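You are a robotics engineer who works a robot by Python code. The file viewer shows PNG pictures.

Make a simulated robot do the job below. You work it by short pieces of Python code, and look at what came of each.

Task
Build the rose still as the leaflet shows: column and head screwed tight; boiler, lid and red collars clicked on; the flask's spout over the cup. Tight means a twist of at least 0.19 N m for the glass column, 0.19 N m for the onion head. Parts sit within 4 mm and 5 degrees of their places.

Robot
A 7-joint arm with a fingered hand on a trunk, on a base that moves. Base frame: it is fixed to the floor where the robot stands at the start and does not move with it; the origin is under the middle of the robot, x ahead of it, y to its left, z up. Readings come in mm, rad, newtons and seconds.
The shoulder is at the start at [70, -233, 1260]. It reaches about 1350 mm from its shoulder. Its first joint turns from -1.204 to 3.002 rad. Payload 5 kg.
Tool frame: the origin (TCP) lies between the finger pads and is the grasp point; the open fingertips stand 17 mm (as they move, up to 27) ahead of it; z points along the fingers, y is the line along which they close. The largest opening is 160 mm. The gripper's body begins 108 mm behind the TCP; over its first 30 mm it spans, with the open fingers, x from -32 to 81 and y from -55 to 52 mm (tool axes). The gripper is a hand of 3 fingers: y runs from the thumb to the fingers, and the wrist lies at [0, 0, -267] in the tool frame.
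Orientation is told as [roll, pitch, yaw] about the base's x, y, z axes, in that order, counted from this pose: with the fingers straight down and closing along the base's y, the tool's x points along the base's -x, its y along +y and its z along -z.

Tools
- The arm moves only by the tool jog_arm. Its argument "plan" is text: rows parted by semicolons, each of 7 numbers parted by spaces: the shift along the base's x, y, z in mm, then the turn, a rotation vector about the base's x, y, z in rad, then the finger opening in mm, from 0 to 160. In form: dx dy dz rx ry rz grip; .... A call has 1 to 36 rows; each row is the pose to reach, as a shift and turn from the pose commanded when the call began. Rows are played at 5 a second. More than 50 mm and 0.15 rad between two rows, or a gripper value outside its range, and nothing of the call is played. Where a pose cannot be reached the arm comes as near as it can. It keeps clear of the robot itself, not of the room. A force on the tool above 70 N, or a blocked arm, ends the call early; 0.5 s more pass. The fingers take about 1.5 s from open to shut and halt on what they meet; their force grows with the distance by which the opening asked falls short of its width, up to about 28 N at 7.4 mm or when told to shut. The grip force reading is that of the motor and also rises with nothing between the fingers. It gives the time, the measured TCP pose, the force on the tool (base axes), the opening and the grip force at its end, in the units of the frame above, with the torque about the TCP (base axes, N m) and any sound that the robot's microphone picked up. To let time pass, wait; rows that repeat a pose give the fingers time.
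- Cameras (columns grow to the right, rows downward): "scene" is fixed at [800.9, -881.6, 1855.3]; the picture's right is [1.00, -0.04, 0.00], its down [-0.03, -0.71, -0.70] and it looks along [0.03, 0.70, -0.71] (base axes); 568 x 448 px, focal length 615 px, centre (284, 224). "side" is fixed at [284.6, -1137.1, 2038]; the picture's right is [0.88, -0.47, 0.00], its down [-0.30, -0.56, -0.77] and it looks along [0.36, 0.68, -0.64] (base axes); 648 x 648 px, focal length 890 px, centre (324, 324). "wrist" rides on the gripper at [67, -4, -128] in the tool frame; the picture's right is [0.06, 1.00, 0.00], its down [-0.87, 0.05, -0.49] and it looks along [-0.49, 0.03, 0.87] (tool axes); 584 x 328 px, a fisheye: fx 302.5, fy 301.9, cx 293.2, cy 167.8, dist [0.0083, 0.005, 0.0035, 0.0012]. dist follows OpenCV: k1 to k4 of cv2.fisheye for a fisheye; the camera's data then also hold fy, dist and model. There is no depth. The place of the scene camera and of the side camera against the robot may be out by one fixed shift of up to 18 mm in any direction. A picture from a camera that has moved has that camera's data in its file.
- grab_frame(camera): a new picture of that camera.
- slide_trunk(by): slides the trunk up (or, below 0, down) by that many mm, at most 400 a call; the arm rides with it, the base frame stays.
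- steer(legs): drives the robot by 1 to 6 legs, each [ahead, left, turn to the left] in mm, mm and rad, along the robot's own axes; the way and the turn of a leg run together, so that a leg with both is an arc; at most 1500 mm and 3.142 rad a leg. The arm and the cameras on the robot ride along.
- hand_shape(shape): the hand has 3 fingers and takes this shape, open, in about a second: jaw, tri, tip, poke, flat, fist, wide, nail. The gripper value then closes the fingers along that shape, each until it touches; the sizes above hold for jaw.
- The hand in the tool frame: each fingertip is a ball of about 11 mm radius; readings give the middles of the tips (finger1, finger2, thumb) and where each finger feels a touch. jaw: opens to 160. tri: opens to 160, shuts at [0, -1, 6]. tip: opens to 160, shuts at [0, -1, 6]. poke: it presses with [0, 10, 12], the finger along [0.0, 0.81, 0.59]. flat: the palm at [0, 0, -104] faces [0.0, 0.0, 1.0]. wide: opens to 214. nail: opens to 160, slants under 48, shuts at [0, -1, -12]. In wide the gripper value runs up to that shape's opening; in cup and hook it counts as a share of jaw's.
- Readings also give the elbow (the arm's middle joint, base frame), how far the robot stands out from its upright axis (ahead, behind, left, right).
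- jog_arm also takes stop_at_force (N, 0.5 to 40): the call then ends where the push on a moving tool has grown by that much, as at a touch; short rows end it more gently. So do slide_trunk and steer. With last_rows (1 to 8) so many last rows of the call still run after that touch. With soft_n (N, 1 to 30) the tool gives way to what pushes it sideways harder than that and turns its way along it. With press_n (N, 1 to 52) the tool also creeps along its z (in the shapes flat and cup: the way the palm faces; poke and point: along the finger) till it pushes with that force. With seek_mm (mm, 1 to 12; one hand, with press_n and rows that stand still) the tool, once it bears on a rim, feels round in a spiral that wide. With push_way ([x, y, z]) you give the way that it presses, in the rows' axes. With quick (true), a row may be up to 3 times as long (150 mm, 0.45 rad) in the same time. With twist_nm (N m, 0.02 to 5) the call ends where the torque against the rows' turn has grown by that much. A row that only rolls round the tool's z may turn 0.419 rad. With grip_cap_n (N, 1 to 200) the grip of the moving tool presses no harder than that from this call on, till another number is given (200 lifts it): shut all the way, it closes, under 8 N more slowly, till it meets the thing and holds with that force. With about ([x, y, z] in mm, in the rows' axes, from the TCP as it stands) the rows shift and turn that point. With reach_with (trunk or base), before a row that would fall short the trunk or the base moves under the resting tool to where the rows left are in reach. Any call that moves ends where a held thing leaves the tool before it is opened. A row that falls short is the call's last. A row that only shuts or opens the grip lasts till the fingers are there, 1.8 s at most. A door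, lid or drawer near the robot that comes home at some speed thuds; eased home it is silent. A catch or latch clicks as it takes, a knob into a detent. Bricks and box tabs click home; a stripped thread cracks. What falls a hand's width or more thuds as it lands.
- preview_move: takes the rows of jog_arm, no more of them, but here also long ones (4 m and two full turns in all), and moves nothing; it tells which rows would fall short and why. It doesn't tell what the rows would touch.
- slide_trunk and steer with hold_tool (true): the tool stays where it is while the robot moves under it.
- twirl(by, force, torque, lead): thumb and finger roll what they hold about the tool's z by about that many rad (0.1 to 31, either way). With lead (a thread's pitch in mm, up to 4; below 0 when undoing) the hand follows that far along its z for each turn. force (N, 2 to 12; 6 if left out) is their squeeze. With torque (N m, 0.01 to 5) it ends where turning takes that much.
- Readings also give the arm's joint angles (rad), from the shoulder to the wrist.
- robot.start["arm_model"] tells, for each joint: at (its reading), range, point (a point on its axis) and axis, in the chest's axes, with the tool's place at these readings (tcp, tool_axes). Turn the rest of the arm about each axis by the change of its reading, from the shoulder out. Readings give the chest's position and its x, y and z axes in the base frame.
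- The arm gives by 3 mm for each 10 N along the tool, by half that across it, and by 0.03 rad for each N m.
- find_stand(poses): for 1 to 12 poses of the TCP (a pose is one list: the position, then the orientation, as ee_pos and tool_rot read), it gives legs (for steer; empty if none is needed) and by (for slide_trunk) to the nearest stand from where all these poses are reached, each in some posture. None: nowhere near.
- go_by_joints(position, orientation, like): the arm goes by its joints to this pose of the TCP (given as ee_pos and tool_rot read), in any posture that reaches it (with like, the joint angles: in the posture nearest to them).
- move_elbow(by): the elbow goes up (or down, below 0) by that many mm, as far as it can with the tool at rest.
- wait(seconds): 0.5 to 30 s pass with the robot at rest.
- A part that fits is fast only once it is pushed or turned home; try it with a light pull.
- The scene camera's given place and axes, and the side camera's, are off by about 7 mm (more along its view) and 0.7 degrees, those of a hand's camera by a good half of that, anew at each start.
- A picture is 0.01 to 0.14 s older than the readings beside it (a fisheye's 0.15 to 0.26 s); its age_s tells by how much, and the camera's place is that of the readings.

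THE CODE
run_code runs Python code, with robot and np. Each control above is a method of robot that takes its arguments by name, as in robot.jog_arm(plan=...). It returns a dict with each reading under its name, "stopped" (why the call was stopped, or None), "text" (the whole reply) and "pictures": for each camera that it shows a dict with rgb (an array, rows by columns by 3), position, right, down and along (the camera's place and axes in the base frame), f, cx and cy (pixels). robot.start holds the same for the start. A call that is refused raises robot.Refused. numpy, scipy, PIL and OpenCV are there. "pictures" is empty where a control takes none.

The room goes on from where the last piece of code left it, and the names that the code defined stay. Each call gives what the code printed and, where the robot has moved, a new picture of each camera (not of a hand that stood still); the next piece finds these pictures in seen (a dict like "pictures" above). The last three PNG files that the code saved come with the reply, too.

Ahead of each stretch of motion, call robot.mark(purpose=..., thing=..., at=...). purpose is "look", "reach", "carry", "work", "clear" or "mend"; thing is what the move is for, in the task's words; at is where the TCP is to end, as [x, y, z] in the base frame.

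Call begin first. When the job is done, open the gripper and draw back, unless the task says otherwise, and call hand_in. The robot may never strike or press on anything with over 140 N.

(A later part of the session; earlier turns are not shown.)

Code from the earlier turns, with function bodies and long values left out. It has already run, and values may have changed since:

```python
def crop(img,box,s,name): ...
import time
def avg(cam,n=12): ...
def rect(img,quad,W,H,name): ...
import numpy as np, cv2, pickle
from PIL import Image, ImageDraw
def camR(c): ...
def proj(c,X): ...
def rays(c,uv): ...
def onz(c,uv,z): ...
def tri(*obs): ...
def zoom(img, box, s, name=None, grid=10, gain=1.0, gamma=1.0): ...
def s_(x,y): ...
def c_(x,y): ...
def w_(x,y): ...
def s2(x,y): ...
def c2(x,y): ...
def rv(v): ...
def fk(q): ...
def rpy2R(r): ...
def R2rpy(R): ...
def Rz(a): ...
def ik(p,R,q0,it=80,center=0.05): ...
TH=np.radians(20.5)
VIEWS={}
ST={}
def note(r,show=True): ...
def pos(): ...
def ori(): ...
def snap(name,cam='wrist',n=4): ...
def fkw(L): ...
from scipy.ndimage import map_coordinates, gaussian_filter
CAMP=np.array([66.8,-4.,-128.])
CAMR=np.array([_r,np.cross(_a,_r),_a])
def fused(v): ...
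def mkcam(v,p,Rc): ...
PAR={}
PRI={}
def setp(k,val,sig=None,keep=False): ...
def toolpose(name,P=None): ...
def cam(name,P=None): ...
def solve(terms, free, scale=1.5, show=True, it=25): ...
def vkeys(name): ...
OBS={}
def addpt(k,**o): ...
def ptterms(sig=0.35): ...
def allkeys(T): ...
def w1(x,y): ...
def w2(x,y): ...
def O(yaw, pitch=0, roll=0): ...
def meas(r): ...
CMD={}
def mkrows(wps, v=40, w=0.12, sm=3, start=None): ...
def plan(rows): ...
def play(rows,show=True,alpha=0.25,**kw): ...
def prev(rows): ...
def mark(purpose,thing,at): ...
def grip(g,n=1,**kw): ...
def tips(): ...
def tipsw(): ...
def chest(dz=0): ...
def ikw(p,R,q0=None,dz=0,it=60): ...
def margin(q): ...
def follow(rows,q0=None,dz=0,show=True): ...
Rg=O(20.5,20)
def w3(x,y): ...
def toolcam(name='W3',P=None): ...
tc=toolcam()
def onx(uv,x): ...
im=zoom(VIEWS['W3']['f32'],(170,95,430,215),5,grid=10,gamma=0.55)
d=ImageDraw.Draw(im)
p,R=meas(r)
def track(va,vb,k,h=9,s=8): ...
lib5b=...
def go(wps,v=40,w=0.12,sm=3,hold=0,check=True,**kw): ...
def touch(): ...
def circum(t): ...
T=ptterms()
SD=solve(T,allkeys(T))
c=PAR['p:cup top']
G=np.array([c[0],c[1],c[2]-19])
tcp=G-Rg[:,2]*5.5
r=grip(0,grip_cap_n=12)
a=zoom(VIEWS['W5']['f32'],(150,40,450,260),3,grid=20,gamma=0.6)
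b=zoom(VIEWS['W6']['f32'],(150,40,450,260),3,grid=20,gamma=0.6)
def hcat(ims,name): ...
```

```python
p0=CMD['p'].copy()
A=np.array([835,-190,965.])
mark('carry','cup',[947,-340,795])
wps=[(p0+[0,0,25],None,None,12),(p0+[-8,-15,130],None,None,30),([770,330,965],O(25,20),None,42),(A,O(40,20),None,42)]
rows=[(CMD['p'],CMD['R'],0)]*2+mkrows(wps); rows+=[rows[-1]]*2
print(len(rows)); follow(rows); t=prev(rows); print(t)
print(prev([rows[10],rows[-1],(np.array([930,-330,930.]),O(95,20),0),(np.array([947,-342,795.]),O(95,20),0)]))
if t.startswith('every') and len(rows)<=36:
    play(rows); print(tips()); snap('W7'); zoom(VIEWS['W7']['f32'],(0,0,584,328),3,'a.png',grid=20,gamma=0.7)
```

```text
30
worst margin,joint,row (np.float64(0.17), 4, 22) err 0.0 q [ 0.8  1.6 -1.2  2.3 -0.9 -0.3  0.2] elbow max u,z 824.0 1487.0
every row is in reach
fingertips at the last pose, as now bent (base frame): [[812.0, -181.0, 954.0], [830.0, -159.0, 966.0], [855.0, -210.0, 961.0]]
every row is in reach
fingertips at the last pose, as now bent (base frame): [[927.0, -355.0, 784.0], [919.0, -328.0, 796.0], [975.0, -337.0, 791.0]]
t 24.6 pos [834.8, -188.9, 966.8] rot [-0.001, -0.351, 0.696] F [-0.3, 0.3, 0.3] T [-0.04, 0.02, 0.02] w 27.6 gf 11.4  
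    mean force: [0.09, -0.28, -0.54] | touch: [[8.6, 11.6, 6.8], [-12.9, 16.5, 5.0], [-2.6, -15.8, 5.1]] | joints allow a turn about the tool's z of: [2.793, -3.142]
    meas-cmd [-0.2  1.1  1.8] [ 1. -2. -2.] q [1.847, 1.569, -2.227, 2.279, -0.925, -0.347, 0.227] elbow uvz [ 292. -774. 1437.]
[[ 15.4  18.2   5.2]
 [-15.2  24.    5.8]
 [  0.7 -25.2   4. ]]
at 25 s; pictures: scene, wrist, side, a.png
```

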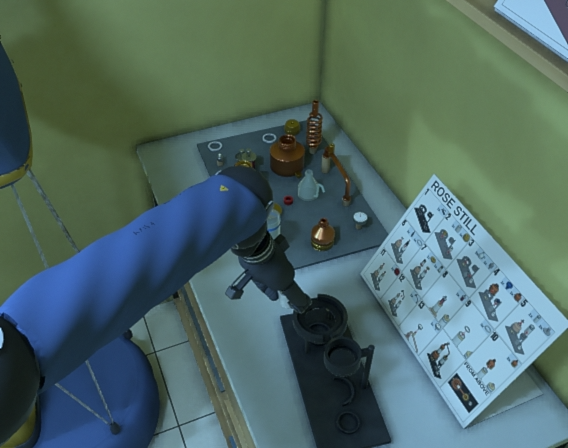

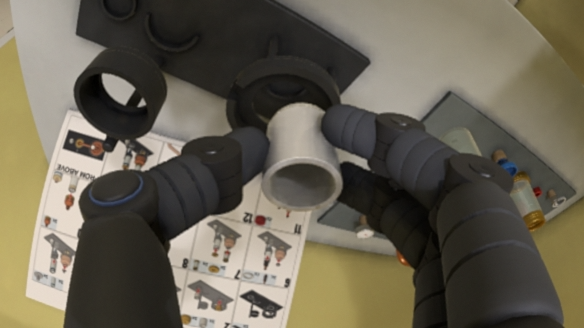

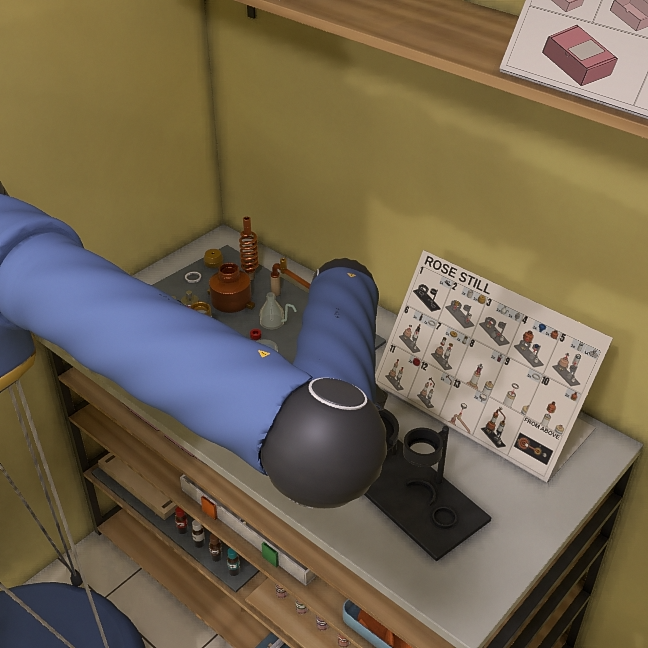

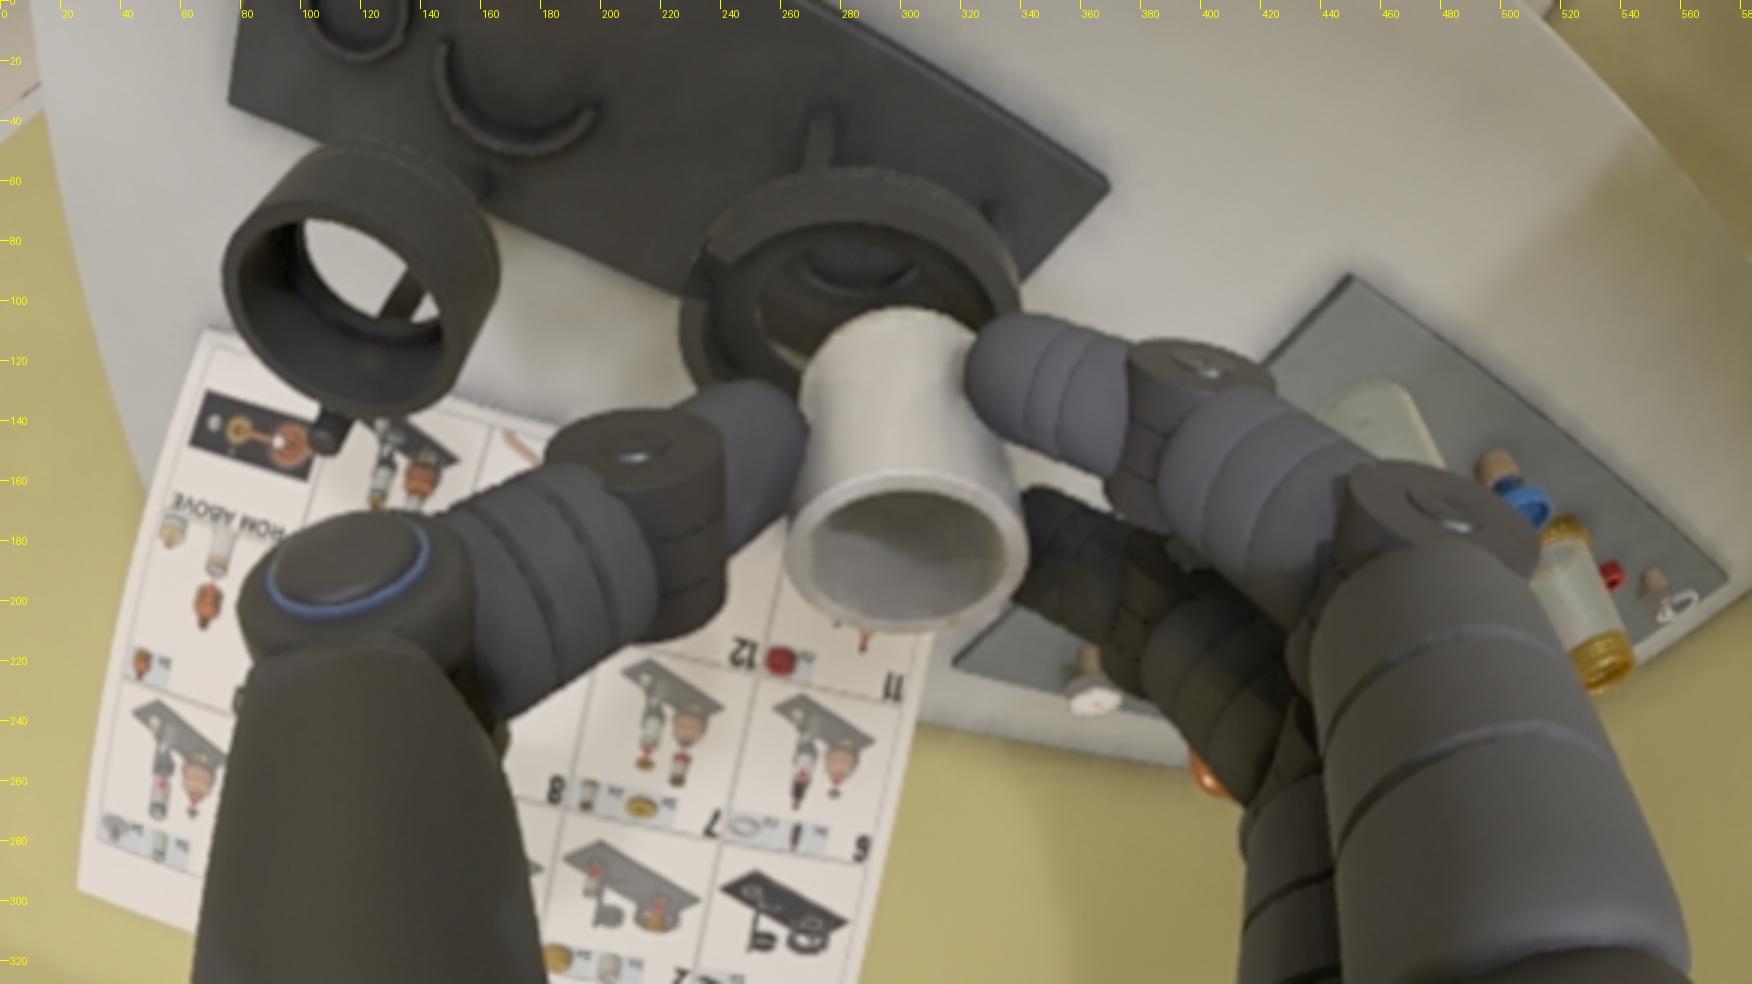

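```python
lib7=r'''
MOD={}; INS={}; EDG={}
def model(name,dims,prof,sig=2.0,arc=None):
    # prof: expression giving an open polyline [(r,z),...] from the axis (or closed ring)
    MOD[name]=dict(names=list(dims),prof=compile(prof,'p','eval'),arc=arc); setp('d:'+name,list(dims.values()),[sig.get(k,2.0) for k in dims] if isinstance(sig,dict) else sig)
def dims(name): return {k:round(float(v),1) for k,v in zip(MOD[name]['names'],PAR['d:'+name])}
def profile(m,P=None):
    P=P or PAR; return np.array(eval(MOD[m]['prof'],dict(zip(MOD[m]['names'],P['d:'+m]))),float)
def inst(name,mod,p,frame='w',R=None,sig=8,tilt=0.01):
    INS[name]=dict(mod=mod,frame=frame,R=np.eye(3) if R is None else R); setp('i:'+name,list(p)+[0,0],list(np.ones(3)*sig)+[tilt,tilt])
    for k in [k for k in EDG if k[0]==name]: del EDG[k]
def ipose(name,vn=None,P=None):
    P=P or PAR; a=P['i:'+name]; I=INS[name]; R=I['R']@rv([a[3]/1000,a[4]/1000,0]); p=a[:3]
    if I['frame']=='t':
        tp,tR=toolpose(vn,P) if isinstance(vn,str) else vn; return tp+tR@p,tR@R
    return p,R
def spts(name,vn,S,P=None):
    pr=profile(INS[name]['mod'],P); j=S[:,0].astype(int); j2=np.minimum(j+1,len(pr)-1); t=S[:,1:2]; rz=pr[j]*(1-t)+pr[j2]*t
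    p,R=ipose(name,vn,P); return p+np.c_[rz[:,0]*np.cos(S[:,2]),rz[:,0]*np.sin(S[:,2]),rz[:,1]]@R.T
def inside(name,vn,X,eps=0.35):
    p,R=ipose(name,vn); L=(X-p)@R; r=np.hypot(L[...,0],L[...,1]); z=L[...,2]; pr=profile(INS[name]['mod'])
    m=(r<pr[:,0].max())&(z>pr[:,1].min())&(z<pr[:,1].max()); out=np.zeros(r.shape,bool)
    if not m.any(): return out
    def pin(r,z):
        c=np.zeros(r.shape,bool)
        for (r1,z1),(r2,z2) in zip(pr,np.roll(pr,-1,0)):
            if z1==z2: continue
            c^=((z1>z)!=(z2>z))&(r<r1+(z-z1)*(r2-r1)/(z2-z1))
        return c
    rr=r[m]; zz=z[m]; out[m]=pin(rr+eps,zz)&pin(np.abs(rr-eps),zz)&pin(rr,zz+eps)&pin(rr,zz-eps); return out
def fingerchain(t):
    # rough links of the three fingers (tool frame) from the tips: list of (a,b,r)
    L=[]
    for i,tp in enumerate(t):
        s=1 if i<2 else -1; y=abs(tp[1]) if tp[1]*s>0 else 0; x=tp[0]
        if i<2: pip=np.interp(y,[11,24,42,90],[62,65,72,77]); dip=np.interp(y,[11,24,42,90],[39,49,66,92]); zp,zd=-57,-13
        else: pip=np.interp(y,[11,25,44,92],[56,60,66,66]); dip=np.interp(y,[11,25,44,92],[27,39,56,88]); zp,zd=-63,-20
        x0=[15,-15,0][i]; b=np.array([x0,s*38,-112]); a=np.array([(x0*2+x)/3,s*pip,zp]); d=np.array([(x0+2*x)/3,s*dip,zd])
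        L+=[(b,a,15 if i<2 else 18),(a,d,13.5 if i<2 else 15),(d,tp,12)]
    return L
def segd(X,a,b):
    ab=b-a; t=np.clip(((X-a)@ab)/(ab@ab),0,1); return np.linalg.norm(X-a-t[...,None]*ab,axis=-1)
def visible(X,vn,occ,fing=2.5):
    c=cam(vn); d=c['position']-X; D=np.linalg.norm(d,axis=1); d/=D[:,None]
    s=np.r_[np.arange(0.8,30,0.8),np.arange(30,260,2.)]; Y=X[:,None]+d[:,None]*np.minimum(s[None],D[:,None])[...,None]; vis=np.ones(len(X),bool)
    for o in occ: vis&=~inside(o,vn,Y).any(1)
    if VIEWS[vn]['cam']=='wrist':
        tp,tR=toolpose(vn); s=np.arange(20,190,2.5); Y=c['position']-d[:,None]*np.minimum(s[None],D[:,None])[...,None]; Y=(Y-tp)@tR
        for a,b,r in fingerchain(VIEWS[vn]['tips']): vis&=~(segd(Y,a,b)<r+fing).any(1)
    return vis
def samples(name,vn,step=2.5,only=None):
    pr=profile(INS[name]['mod']); p,R=ipose(name,vn); c=cam(vn); e=(c['position']-p)@R; px=c['f']/np.linalg.norm(e); S=[]; arc=MOD[INS[name]['mod']]['arc']
    for j,(r,z) in enumerate(pr):
        if r>0.5 and not (j==len(pr)-1 and np.allclose(pr[j],pr[0])) and (only is None or j in only):
            n=int(np.clip(2*np.pi*r*px/step,12,110)); S+=[(j,0,a,0) for a in np.arange(n)*2*np.pi/n]
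        if j<len(pr)-1 and abs(pr[j+1,1]-z)>2 and min(r,pr[j+1,0])>0.5 and (only is None or (j in only and j+1 in only) or -j in only):
            k=(pr[j+1,0]-r)/(pr[j+1,1]-z); cc=(r+k*(e[2]-z))/max(np.hypot(e[0],e[1]),1e-6)
            if abs(cc)<0.98:
                n=int(np.clip(abs(pr[j+1,1]-z)*px*0.7/step,1,25))
                for sg in (-1,1): S+=[(j,(i+.5)/n,np.arctan2(e[1],e[0])+sg*np.arccos(cc),1) for i in range(n)]
    S=np.array(S,float)
    if arc is not None: S=S[np.cos(S[:,2]-arc[0])>np.cos(arc[1])]
    return S
def edges(name,vn,rng=3,occ=(),only=None,thr=2.0,self_occ=True,mask=None,fing=2.5):
    v=VIEWS[vn]; S=samples(name,vn,only=only); c=cam(vn); X=spts(name,vn,S)
    vis=visible(X,vn,([name] if self_occ else [])+list(occ),fing); u=proj(c,X); H,W=v['rgb'].shape[:2]
    vis&=(u[:,0]>3)&(u[:,0]<W-3)&(u[:,1]>3)&(u[:,1]<H-3)
    if mask is not None: vis&=mask(u)
    S=S[vis]; u=u[vis]
    if len(S)==0: EDG.pop((name,vn),None); return
    S2=S.copy(); S2[S[:,3]==0,2]+=0.01; S2[S[:,3]==1,1]+=0.01; tg=proj(c,spts(name,vn,S2))-u; tg/=np.linalg.norm(tg,axis=1)[:,None]+1e-12; n=np.c_[-tg[:,1],tg[:,0]]
    if 'g' not in v: v['g']=gaussian_filter(np.asarray(v.get('f32',v['rgb']),np.float32),(0.5,0.5,0))
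    s=np.arange(-rng-0.5,rng+0.51,0.25); prof=0
    for o in (-1,0,1):
        q=u[:,None]+n[:,None]*s[None,:,None]+o*tg[:,None]-0.5
        prof=prof+np.stack([map_coordinates(v['g'][...,k],[q[...,1],q[...,0]],order=1,mode='nearest') for k in range(3)],-1)/3
    g=np.linalg.norm(prof[:,4:]-prof[:,:-4],axis=-1)/np.sqrt(3); s=s[2:-2]
    gw=g*np.exp(-0.5*(s/(rng*0.9))**2); pk=np.zeros_like(g,bool); pk[:,1:-1]=(g[:,1:-1]>=g[:,:-2])&(g[:,1:-1]>g[:,2:]); i=np.clip((gw*pk).argmax(1),1,len(s)-2); a=np.arange(len(g))
    ok=pk[a,i]&(g[a,i]>thr); den=g[a,i-1]-2*g[a,i]+g[a,i+1]; off=s[i]+0.25*np.clip(0.5*(g[a,i-1]-g[a,i+1])/np.minimum(den,-1e-6),-1,1)
    EDG[(name,vn)]=dict(S=S[ok],n=n[ok],u=(u+n*off[:,None])[ok],all=S)
def eterms(sel=None,sig=0.45,w=0.2):
    T=[]
    for (name,vn),E in EDG.items():
        if sel is not None and not sel(name,vn): continue
        if len(E['S'])==0: continue
        f=lambda P,name=name,vn=vn,E=E:np.sum((proj(cam(vn,P),spts(name,vn,E['S'],P))-E['u'])*E['n'],1)/sig
        f.w=w; T.append((vkeys(vn)+['i:'+name,'d:'+INS[name]['mod']],f))
    return T
def overlay(vn,names,box=None,s=None,gamma=0.6,occ=(),found=False,size=800,self_occ=True,pad=14):
    v=VIEWS[vn]; c=cam(vn); U=[]; H,W=v['rgb'].shape[:2]; A=[]
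    for nm in names:
        X=spts(nm,vn,samples(nm,vn)); A.append(proj(c,X)); U.append(proj(c,X[visible(X,vn,(list(names) if self_occ else [])+list(occ),0)]))
    if box is None:
        A=np.vstack(A); box=(max(0,int(A[:,0].min()-pad)),max(0,int(A[:,1].min()-pad)),min(W,int(A[:,0].max()+pad)),min(H,int(A[:,1].max()+pad)))
    s=s or min(10,size/max(box[2]-box[0],box[3]-box[1]))
    im=zoom(v.get('f32',v['rgb']),box,s,grid=10 if s>3.5 else 20,gamma=gamma); d=ImageDraw.Draw(im)
    for u in (np.vstack(U)-box[:2])*s: d.ellipse([u[0]-1,u[1]-1,u[0]+1,u[1]+1],fill=(255,40,40))
    if found:
        for nm in names:
            if (nm,vn) in EDG:
                for u in (EDG[(nm,vn)]['u']-box[:2])*s: d.point([u[0],u[1]],fill=(0,255,0))
    d.text((im.width-40,im.height-14),vn,fill=(255,255,255)); return im
def hcat(ims,name):
    W=sum(i.width for i in ims); H=max(i.height for i in ims); o=Image.new('RGB',(W,H)); x=0
    for i in ims: o.paste(i,(x,0)); x+=i.width
    o.save(name)
'''
open('lib7.py','w').write(lib7); exec(lib7)
def w7(x,y): return (x/3,y/3)
addpt('plate NL',W7=w7(1110,186)); addpt('plate FR',W7=w7(229,103)); addpt('mat near R',W7=w7(1351,275)); addpt('mat near L',W7=w7(1728,577))
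addpt('leaf BR',W7=w7(204,329)); addpt('post top',W7=w7(324,440)); addpt('thermo',W7=w7(1095,701))
addpt('mat far R',W7=w7(952,664),S0=(110+1383/5,205+680/5))
addpt('leaf TR',W7=w7(78,889),S0=(612.5,337.5))
for k in ('table NL','table FL','leaf BL','leaf BR','leaf TL','leaf TR'): OBS.pop(k,None)
T=ptterms(); SD=solve(T,allkeys(T),scale=5); SD=solve(T,allkeys(T))
for k in ('hand','side','scene','p:plate NL','p:plate FR','p:cup ring','p:jar ring','p:boiler ring','p:post top','p:mat near R','p:mat near L','p:mat far R','p:mat far L'): print(k,PAR[k],SD[k])
zp=(PAR['p:plate NL'][2]+PAR['p:plate FR'][2])/2
model('cup',dict(r=17.5,ri=14.5,h=44),'[(0,0),(r,0),(r,h),(ri,h),(ri,3),(0,3)]')
model('cupring',dict(r=22.5,ri=19.5,h=5),'[(ri,0),(r,0),(r,h),(ri,h),(ri,0)]')
model('holder',dict(r=36,ri=30.5,rl=25,h=32,t=4),'[(rl,-h),(r,-h),(r,0),(ri,0),(ri,t-h),(rl,t-h),(rl,-h)]')
model('tripod',dict(r=57,ri=48,rl=33,h=22,d=17),'[(rl,-h),(r,-h),(r,0),(ri,0),(ri,-d),(rl,-d),(rl,-h)]',sig=3)
model('burnring',dict(r=27,ri=24,h=5),'[(ri,0),(r,0),(r,h),(ri,h),(ri,0)]')
model('cring',dict(r=32,ri=29,h=5),'[(ri,0),(r,0),(r,h),(ri,h),(ri,0)]',arc=(np.radians(10),np.radians(85)))
inst('cupring','cupring',[*PAR['p:cup ring'][:2],zp]); inst('holder','holder',PAR['p:jar ring']); inst('tripod','tripod',PAR['p:boiler ring'])
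inst('burnring','burnring',[*PAR['p:boiler ring'][:2],zp]); inst('cring','cring',[*PAR['p:jar ring'][:2],zp])
ST5=['cupring','holder','tripod','burnring','cring']
hcat([overlay('S0',ST5,size=800),overlay('W7',ST5,size=1000)],'a.png')
```

```text
rms 0.67 n 278 it 3
rms 0.69 n 278 it 7
hand [-1.4 -2.7  4.  -1.1 -1.9 -0.9] [1.8 2.3 2.4 2.1 2.8 2. ]
side [-4.9 -0.3 14.7  2.9 -0.6 -0.2] [5.6 4.3 5.5 2.3 3.5 2.2]
scene [ -6.6 -13.2  16.2  -0.2  -5.2   1.8] [4.6 3.5 4.9 2.6 3.8 2. ]
p:plate NL [826.6 -87.  759.1] [2.3 2.7 3.9]
p:plate FR [1023.7 -382.5  761. ] [2.6 2.2 3.1]
p:cup ring [ 947.1 -346.   767.1] [2.7 2.8 4.2]
p:jar ring [ 934.3 -278.   904.5] [2.5 2.9 3.9]
p:boiler ring [ 908.  -140.6  826.5] [2.4 3.  3.9]
p:post top [ 987.7 -268.3  904. ] [2.3 2.1 2.8]
p:mat near R [771.7  20.7 756.8] [2.2 2.4 2.7]
p:mat near L [608.1 537.8 754.4] [2.  2.3 2.8]
p:mat far R [1116.9  133.5  751.9] [3.6 4.2 4.6]
p:mat far L [950.3 645.7 755.7] [2.  2.2 3. ]
at 25 s; pictures: a.png
```

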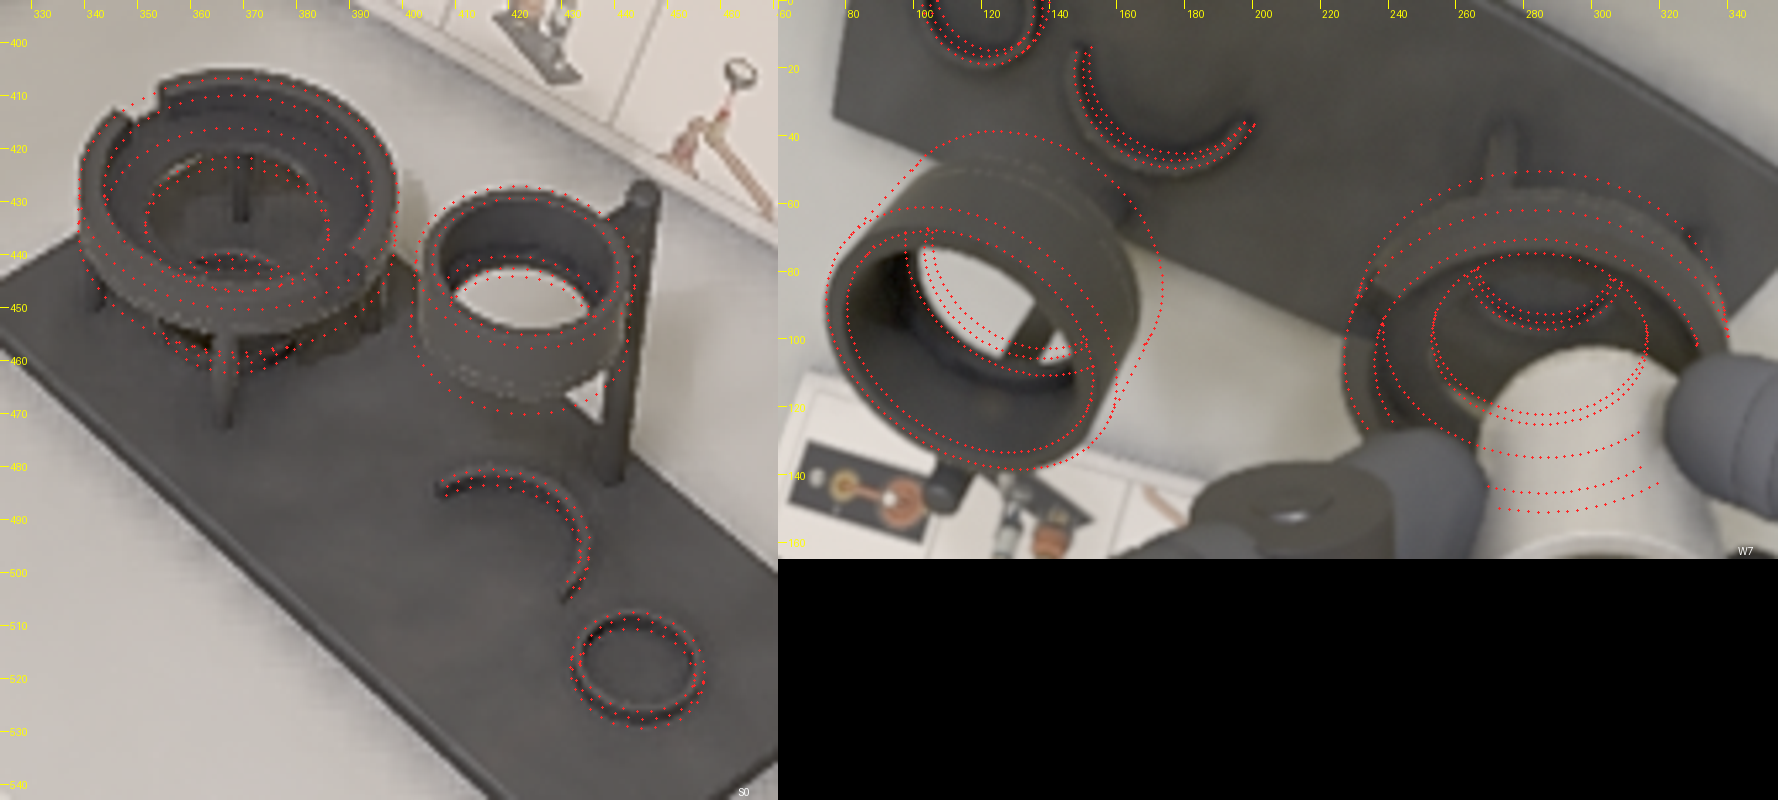

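```python
def setdim(m,sig=None,**kw):
    for k,v in kw.items():
        i=MOD[m]['names'].index(k); PAR['d:'+m][i]=v; PRI['d:'+m][0][i]=v
        if sig is not None: PRI['d:'+m][1][i]=sig
setdim('holder',r=33.5,ri=28.5,rl=24,h=28); setdim('tripod',r=56.5,ri=47.5,rl=32,h=20,d=15.5)
PAR['i:tripod'][2]+=2; PAR['i:holder'][:2]+=[1.5,0.5]
c=PAR['p:cup top']; inst('cup0','cup',c-[0,0,44])
for k in ('cup ring','jar ring','boiler ring','cup top'): OBS.pop(k,None)
p,R=toolpose('W6'); inst('cupH','cup',R.T@(c-[0,0,44]-p)+[0,2.5,0],frame='t',R=R.T,tilt=60)
def fit(pairs,rngs=(4,2.5,1.5),free=None,extra=(),full=True,show=True):
    for rg in rngs:
        for nm,vn,kw in pairs: edges(nm,vn,rg,**kw)
        keys={(a,b) for a,b,_ in pairs}
        T=(ptterms()+eterms() if full else eterms(lambda a,b:(a,b) in keys))+list(extra)+(CONS if full else [])
        SD=solve(T,free or allkeys(T),it=5,show=show and rg==rngs[-1])
    return SD
CONS=[]
pairs=[(n,v,dict(occ=[o for o in ST5 if o!=n]+(['cupH'] if v=='W7' else []),thr=1.5)) for n in ST5 for v in ('S0','C0','W7')]
pairs+=[('cup0',v,{}) for v in ('S0','C0','W0','W2','W4','W5')]+[('cupH','W7',{})]
t=time.time(); SD=fit(pairs); print(time.time()-t)
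for n in ST5+['cup0','cupH']: print(n,PAR['i:'+n],SD['i:'+n][:3],dims(INS[n]['mod']))
print(PAR['hand'],SD['hand'])
hcat([overlay('W7',ST5+['cupH'],size=1100),overlay('W5',['cup0'],size=600)],'a.png')
```

```text
rms 1.05 n 2885 it 4
9.505760669708252
cupring [ 947.3 -344.7  764.1   -0.    -0. ] [1.9 1.8 2.1] {'r': 20.3, 'ri': 20.2, 'h': 0.4}
holder [ 934.  -277.9  905.9   -0.    -0. ] [1.7 1.7 2. ] {'r': 33.8, 'ri': 28.6, 'rl': 24.1, 'h': 28.4, 't': 0.2}
tripod [ 906.9 -140.7  831.7   -0.     0. ] [1.6 1.7 2. ] {'r': 56.9, 'ri': 48.4, 'rl': 31.0, 'h': 17.9, 'd': 15.0}
burnring [ 907.  -140.2  758.6   -0.    -0. ] [1.8 1.8 2.5] {'r': 24.9, 'ri': 24.8, 'h': 7.4}
cring [ 934.  -277.7  763.4   -0.    -0. ] [1.8 1.7 2.1] {'r': 30.6, 'ri': 30.6, 'h': 0.3}
cup0 [757.2 555.4 759.4   0.   -0. ] [1.4 1.7 2. ] {'r': 18.0, 'ri': 14.6, 'h': 40.2}
cupH [  8.2   2.2  31.3 -33.1  34.2] [1.5 1.7 2. ] {'r': 18.0, 'ri': 14.6, 'h': 40.2}
[-0.9 -1.9  5.9 -0.7 -2.4 -1.6] [1.5 1.7 1.8 1.5 1.9 1.7]
at 25 s; pictures: a.png
```

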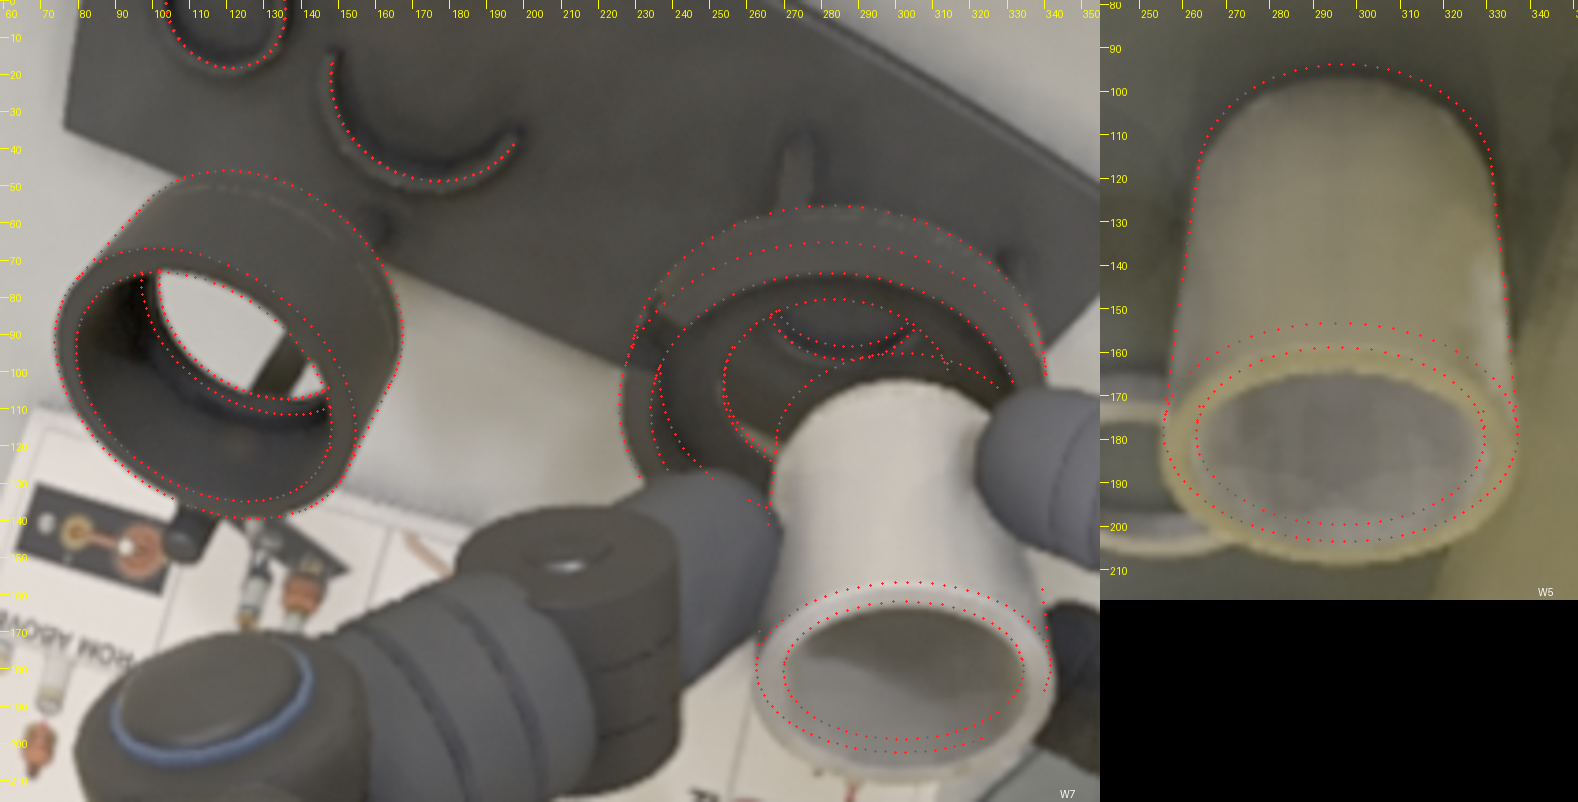

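```python
lib8=r'''
MAN={}
def man(name,vn,j,pts): MAN.setdefault((name,vn),{})[j]=np.array(pts,float)
def mterms(sel=None,sig=0.6):
    T=[]
    for (name,vn),D in MAN.items():
        if sel is not None and not sel(name,vn): continue
        c=cam(vn); S=[];N=[];U=[]
        for j,pts in D.items():
            th=np.arange(360)*np.pi/180; Sj=np.c_[np.full(360,j),np.zeros(360),th]; u=proj(c,spts(name,vn,Sj))
            for p in pts:
                i=np.linalg.norm(u-p,axis=1).argmin(); tg=u[(i+1)%360]-u[i-1]; tg/=np.linalg.norm(tg); S.append(Sj[i]); N.append([-tg[1],tg[0]]); U.append(p)
        S,N,U=map(np.array,(S,N,U))
        T.append((vkeys(vn)+['i:'+name,'d:'+INS[name]['mod']],lambda P,name=name,vn=vn,S=S,N=N,U=U:np.sum((proj(cam(vn,P),spts(name,vn,S,P))-U)*N,1)/sig))
    return T
def dedupe(name,vn):
    # an edge point found by two different curves is kept for the nearer one only
    E=EDG.get((name,vn))
    if E is None or len(E['S'])<2: return
    res=np.abs(np.sum((proj(cam(vn),spts(name,vn,E['S']))-E['u'])*E['n'],1)); idn=E['S'][:,0]*2+E['S'][:,3]
    d=E['u'][:,None]-E['u'][None]; dn=np.abs(np.sum(d*E['n'][:,None],-1)); dd=np.linalg.norm(d,axis=-1)
    bad=((dn<0.6)&(dd<3)&(np.abs(E['n']@E['n'].T)>0.9)&(idn[:,None]!=idn[None])&(res[:,None]>res[None])).any(1)
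    for k in ('S','n','u'): E[k]=E[k][~bad]
def fit(pairs,rngs=(3,2,1.5),free=None,extra=(),full=True,show=True,pre=0):
    keys={(a,b) for a,b,_ in pairs}; sel=None if full else (lambda a,b:(a,b) in keys)
    def terms(): return (ptterms()+CONS if full else [])+eterms(sel)+mterms(sel)+list(extra)
    if pre:
        for k in keys: EDG.pop(k,None)
        for i in range(pre): T=terms(); solve(T,free or allkeys(T),it=4,show=False,scale=8)
    for rg in rngs:
        for nm,vn,kw in pairs: edges(nm,vn,rg,**kw); dedupe(nm,vn)
        T=terms(); SD=solve(T,free or allkeys(T),it=4,show=show and rg==rngs[-1])
    return SD
def con(keys,fn): CONS.append((keys,lambda P:np.atleast_1d(fn(P))))
def dv(P,m,k): return P['d:'+m][MOD[m]['names'].index(k)]
def rep(names,SD=None):
    for n in names: print(n,PAR['i:'+n].round(1),'' if SD is None or 'i:'+n not in SD else SD['i:'+n].round(1),dims(INS[n]['mod']))
def setdim(m,sig=None,**kw):
    for k,v in kw.items():
        i=MOD[m]['names'].index(k); PAR['d:'+m][i]=v; PRI['d:'+m][0][i]=v
        if sig is not None: PRI['d:'+m][1][i]=sig
'''
open('lib8.py','w').write(lib8); exec(lib8)
def w5(x,y): return (150+x/3,40+y/3)
man('cup0','W5',2,[w5(315,430),w5(562,430),w5(437,354),w5(440,507)]); man('cup0','W5',1,[w5(440,170)])
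man('cupH','W7',2,[w7(786,550),w7(1029,550),w7(907,470),w7(907,633)]); man('cupH','W7',1,[w7(905,307)])
setdim('cupring',sig=0.7,r=22.5,ri=20,h=5); setdim('cring',sig=0.7,r=33,ri=30.5,h=5); setdim('burnring',sig=0.7,r=27,ri=24.5,h=5); setdim('holder',sig=0.7,t=3); setdim('tripod',sig=1,h=19,d=15); setdim('cup',h=42)
CONS.clear(); setp('zplate',760,10); setp('zmat',756,10)
for n in ('cupring','cring','burnring'): con(['i:'+n,'zplate'],lambda P,n=n:(P['i:'+n][2]-P['zplate'][0])/0.1)
for n in ('plate NL','plate FR'): con(['p:'+n,'zplate'],lambda P,n=n:(P['p:'+n][2]-P['zplate'][0])/0.7)
for n in ('mat near L','mat near R','mat far L','mat far R'): con(['p:'+n,'zmat'],lambda P,n=n:(P['p:'+n][2]-P['zmat'][0])/0.7)
con(['i:cup0','zmat'],lambda P:(P['i:cup0'][2]-P['zmat'][0])/0.2)
con(['i:burnring','i:tripod'],lambda P:(P['i:burnring'][:2]-P['i:tripod'][:2])/0.05); con(['i:cring','i:holder'],lambda P:(P['i:cring'][:2]-P['i:holder'][:2])/0.05)
for n in ('cupring','cring','burnring'): PAR['i:'+n][2]=760
SD=fit(pairs,pre=2,rngs=(2,1.5,1.2)); rep(ST5+['cup0','cupH'],SD); print(PAR['hand'],SD['hand'],PAR['zmat'],PAR['zplate'])
hcat([overlay('W7',ST5+['cupH'],size=1100),overlay('W5',['cup0'],size=500)],'a.png')
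```

```text
rms 0.88 n 2041 it 3
cupring [ 947.2 -345.   760.6    0.     0. ] [1.8 1.8 2.  0.  0. ] {'r': 21.9, 'ri': 19.9, 'h': 5.0}
holder [ 934.  -277.9  904.5   -0.     0. ] [1.7 1.7 1.9 0.  0. ] {'r': 33.6, 'ri': 28.6, 'rl': 24.2, 'h': 27.7, 't': 3.0}
tripod [ 907.2 -140.8  832.    -0.     0. ] [1.6 1.6 2.  0.  0. ] {'r': 56.7, 'ri': 48.1, 'rl': 30.6, 'h': 18.4, 'd': 14.8}
burnring [ 907.2 -140.8  760.6   -0.    -0. ] [1.6 1.6 2.  0.  0. ] {'r': 26.7, 'ri': 24.7, 'h': 5.3}
cring [ 934.  -277.9  760.6    0.    -0. ] [1.7 1.7 2.  0.  0. ] {'r': 33.5, 'ri': 30.5, 'h': 5.3}
cup0 [761.2 556.7 757.2   0.   -0. ] [1.4 1.6 1.9 0.  0. ] {'r': 18.8, 'ri': 15.4, 'h': 42.4}
cupH [  0.3   2.6  34.3  27.9 -94.2] [1.5 1.7 1.9 5.3 5.3] {'r': 18.8, 'ri': 15.4, 'h': 42.4}
[-0.7 -2.3  4.3 -1.3 -3.7 -1.3] [1.5 1.7 1.8 1.4 1.7 1.7] [757.1] [760.6]
at 25 s; pictures: a.png
```

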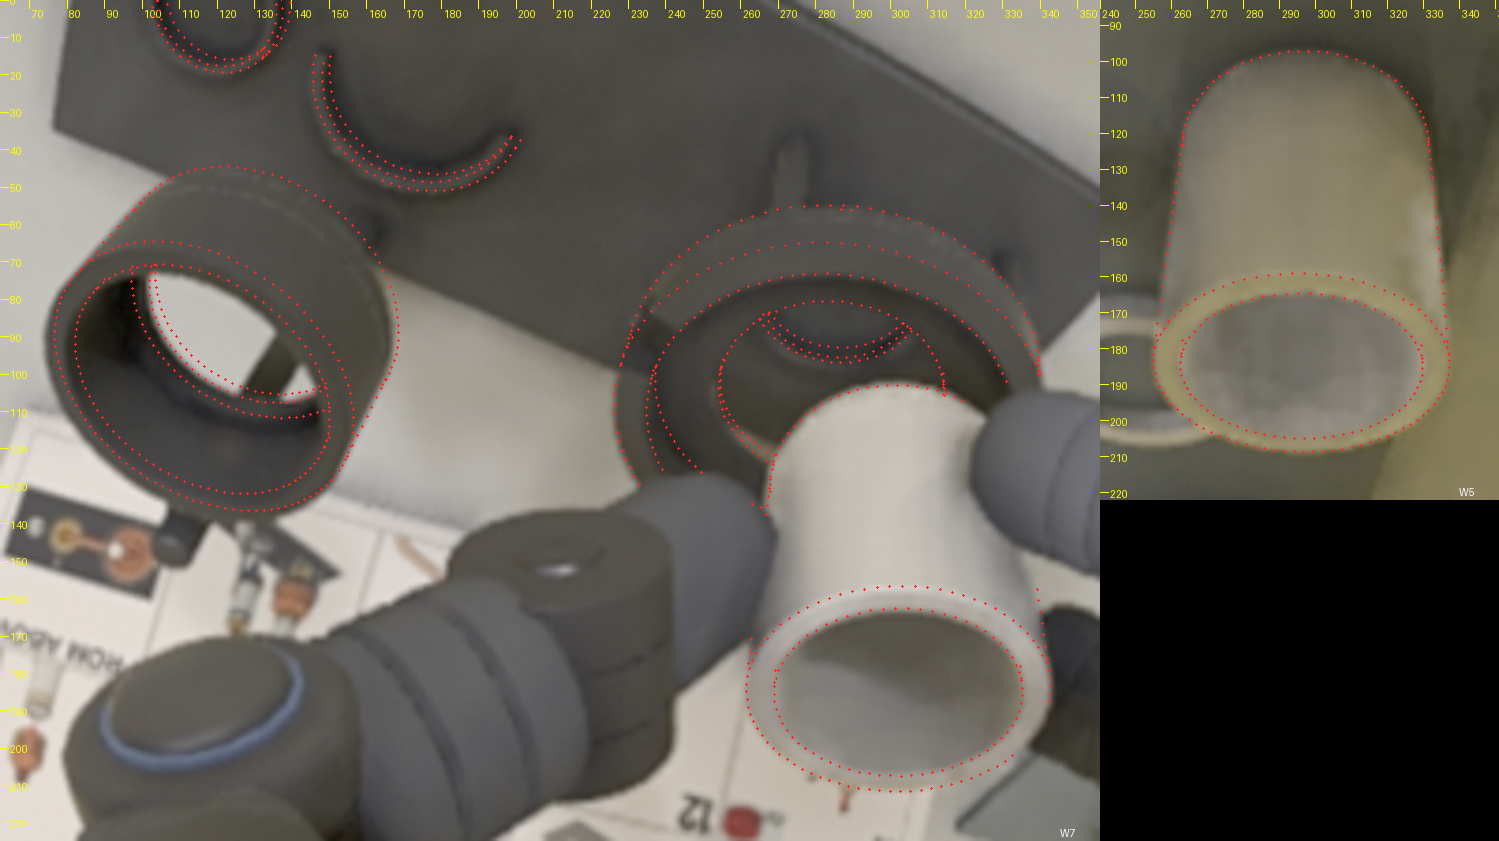

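```python
def resid(sel=None):
    for (name,vn),E in EDG.items():
        if sel and not sel(name,vn): continue
        if len(E['S'])==0: continue
        r=np.sum((proj(cam(vn),spts(name,vn,E['S']))-E['u'])*E['n'],1); print('%s/%s n%d/%d %.2f'%(name,vn,len(r),len(E['all']),np.sqrt(np.mean(r*r))),end='; ')
    print()
resid()
for k in PAR:
    if k.startswith('v:'): print(k,PAR[k])
hcat([overlay(v,['cup0'],size=380,pad=8) for v in ('S0','C0','W0','W2','W4')],'a.png')
```

```text
cupring/S0 n55/90 0.40; cupring/C0 n42/83 0.37; cupring/W7 n29/63 0.40; holder/S0 n134/168 0.35; holder/C0 n126/167 0.38; holder/W7 n111/381 0.54; tripod/S0 n200/277 0.31; tripod/C0 n176/248 0.29; tripod/W7 n138/248 0.48; burnring/S0 n41/62 0.42; burnring/C0 n29/45 0.40; burnring/W7 n33/60 0.30; cring/S0 n34/63 0.37; cring/C0 n26/58 0.41; cring/W7 n42/99 0.53; cup0/S0 n31/52 0.49; cup0/C0 n17/41 0.44; cup0/W0 n38/62 0.57; cup0/W2 n44/91 0.58; cup0/W4 n68/158 0.43; cup0/W5 n207/243 0.39; cupH/W7 n144/168 0.42; 
v:W0 [ 0.   0.4 -0.   1.3 -0.5 -1. ]
v:W1 [-1.  -0.4  0.9  0.1 -0.1  0.5]
v:W2 [-0.2 -0.8 -0.6 -1.9  1.4  0.9]
v:W3 [-2.1  1.7 -2.   0.7  1.   3. ]
v:W4 [ 0.5 -0.2  0.5  0.2 -0.8 -0.2]
v:W7 [-0.   0.2  0.2  1.1 -0.2 -0. ]
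v:W6 [0. 0. 0. 0. 0. 0.]
v:W5 [-0.   0.3 -0.7 -0.2  0.5  0. ]
at 25 s; pictures: a.png
```

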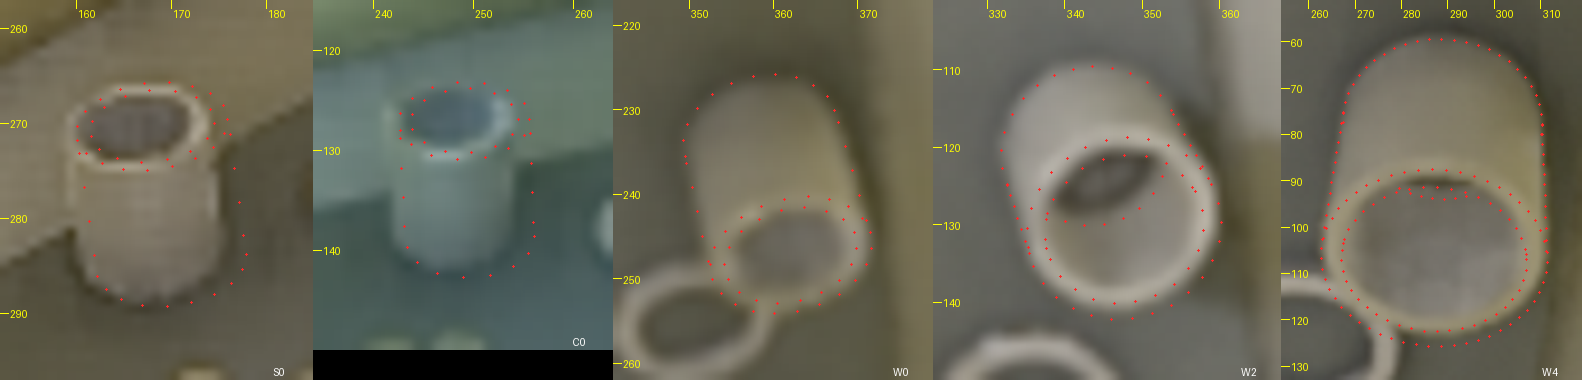

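```python
lib9=r'''
AXP={}
def axpt(name,j,**o):
    for vn,uv in o.items():
        if uv is not None: AXP[(name,vn,j)]=np.array(uv,float)
def aterms(sel=None,sig=0.5):
    T=[]
    for (name,vn,j),uv in AXP.items():
        if sel is not None and not sel(name,vn): continue
        def f(P,name=name,vn=vn,j=j,uv=uv):
            p,R=ipose(name,vn,P); return (proj(cam(vn,P),p+R[:,2]*profile(INS[name]['mod'],P)[j,1])[0]-uv)/sig
        T.append((vkeys(vn)+['i:'+name,'d:'+INS[name]['mod']],f))
    return T
PAIRS={}
def fit(pairs,rngs=(3,2,1.5),free=None,extra=(),full=True,show=True,pre=0):
    keys={(a,b) for a,b,_ in pairs}; sel=None if full else (lambda a,b:(a,b) in keys)
    for a,b,kw in pairs: PAIRS[(a,b)]=kw
    def terms(): return (ptterms() if full else [])+CONS+eterms(sel)+mterms(sel)+aterms(sel)+list(extra)
    if pre:
        for k in keys: EDG.pop(k,None)
        for i in range(pre): T=terms(); SD=solve(T,free or allkeys(T),it=4,show=False,scale=8)
    for rg in rngs:
        for nm,vn,kw in pairs: edges(nm,vn,rg,**kw); dedupe(nm,vn)
        T=terms(); SD=solve(T,free or allkeys(T),it=4,show=show and rg==rngs[-1],scale=max(1.5,rg*1.2))
    return SD
def resid(sel=None):
    for (name,vn),E in EDG.items():
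        if sel and not sel(name,vn): continue
        if len(E['S'])==0: continue
        r=np.sum((proj(cam(vn),spts(name,vn,E['S']))-E['u'])*E['n'],1); print('%s/%s n%d/%d %.2f'%(name,vn,len(r),len(E['all']),np.sqrt(np.mean(r*r))),end='; ')
    print()
'''
open('lib9.py','w').write(lib9); exec(lib9)
axpt('cup0',2,S0=s_(300,315),C0=c_(376,251),W0=w_(1310,485),W1=w1(1080,548),W2=w2(868,324),W4=(1281/1281*260+ (1435-1308)/4.58,60+(258-41)/4.58))
axpt('holder',2,S0=s2(793,366),C0=c2(585,538),W7=w7(338,307)); AXP.pop(('holder','W7',2))
setdim('cup',r=17.5,ri=14.5,h=42,sig=1)
SD=fit(pairs,pre=2,rngs=(3,3,2,1.5,1.2)); rep(ST5+['cup0','cupH'],SD); print(PAR['hand'],SD['hand'],PAR['zmat'],PAR['zplate']); resid()
hcat([overlay(v,['cup0'],size=300,pad=8) for v in ('S0','W2','W4','W5')]+[overlay('W7',['holder'],size=400),overlay('W7',['cupH'],size=400)],'a.png')
```

```text
rms 0.87 n 2275 it 3
cupring [ 947.6 -344.6  760.    -0.     0. ] [1.8 1.8 2.  0.  0. ] {'r': 21.8, 'ri': 19.8, 'h': 5.0}
holder [ 934.2 -278.2  905.7    0.     0. ] [1.7 1.7 1.9 0.  0. ] {'r': 33.7, 'ri': 28.3, 'rl': 23.3, 'h': 28.0, 't': 2.2}
tripod [ 907.3 -140.8  831.9   -0.     0. ] [1.6 1.6 2.  0.  0. ] {'r': 56.7, 'ri': 48.3, 'rl': 30.9, 'h': 18.3, 'd': 14.4}
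burnring [ 907.3 -140.8  760.     0.    -0. ] [1.6 1.6 2.  0.  0. ] {'r': 26.7, 'ri': 24.7, 'h': 5.4}
cring [ 934.2 -278.3  760.    -0.    -0. ] [1.7 1.7 2.  0.  0. ] {'r': 33.8, 'ri': 29.6, 'h': 6.1}
cup0 [757.7 555.  759.7   0.   -0. ] [1.4 1.6 1.9 0.  0. ] {'r': 18.2, 'ri': 14.9, 'h': 40.7}
cupH [  3.2   2.3  29.5  25.3 -89.1] [1.5 1.7 1.8 5.1 5.2] {'r': 18.2, 'ri': 14.9, 'h': 40.7}
[ 0.  -2.2  5.5  0.1 -5.3 -1.4] [1.5 1.7 1.8 1.4 1.7 1.6] [759.6] [760.]
cupring/S0 n51/88 0.37; cupring/C0 n41/83 0.35; cupring/W7 n31/64 0.43; holder/S0 n131/166 0.31; holder/C0 n117/166 0.36; holder/W7 n131/378 0.68; tripod/S0 n206/276 0.32; tripod/C0 n193/249 0.30; tripod/W7 n153/249 0.40; burnring/S0 n39/62 0.43; burnring/C0 n31/47 0.36; burnring/W7 n34/61 0.30; cring/S0 n46/63 0.42; cring/C0 n36/57 0.49; cring/W7 n64/98 0.48; cup0/S0 n36/51 0.48; cup0/C0 n26/41 0.48; cup0/W0 n48/62 0.62; cup0/W2 n71/90 0.43; cup0/W4 n128/159 0.43; cup0/W5 n209/244 0.39; cupH/W7 n161/189 0.43;
at 25 s; pictures: a.png
```

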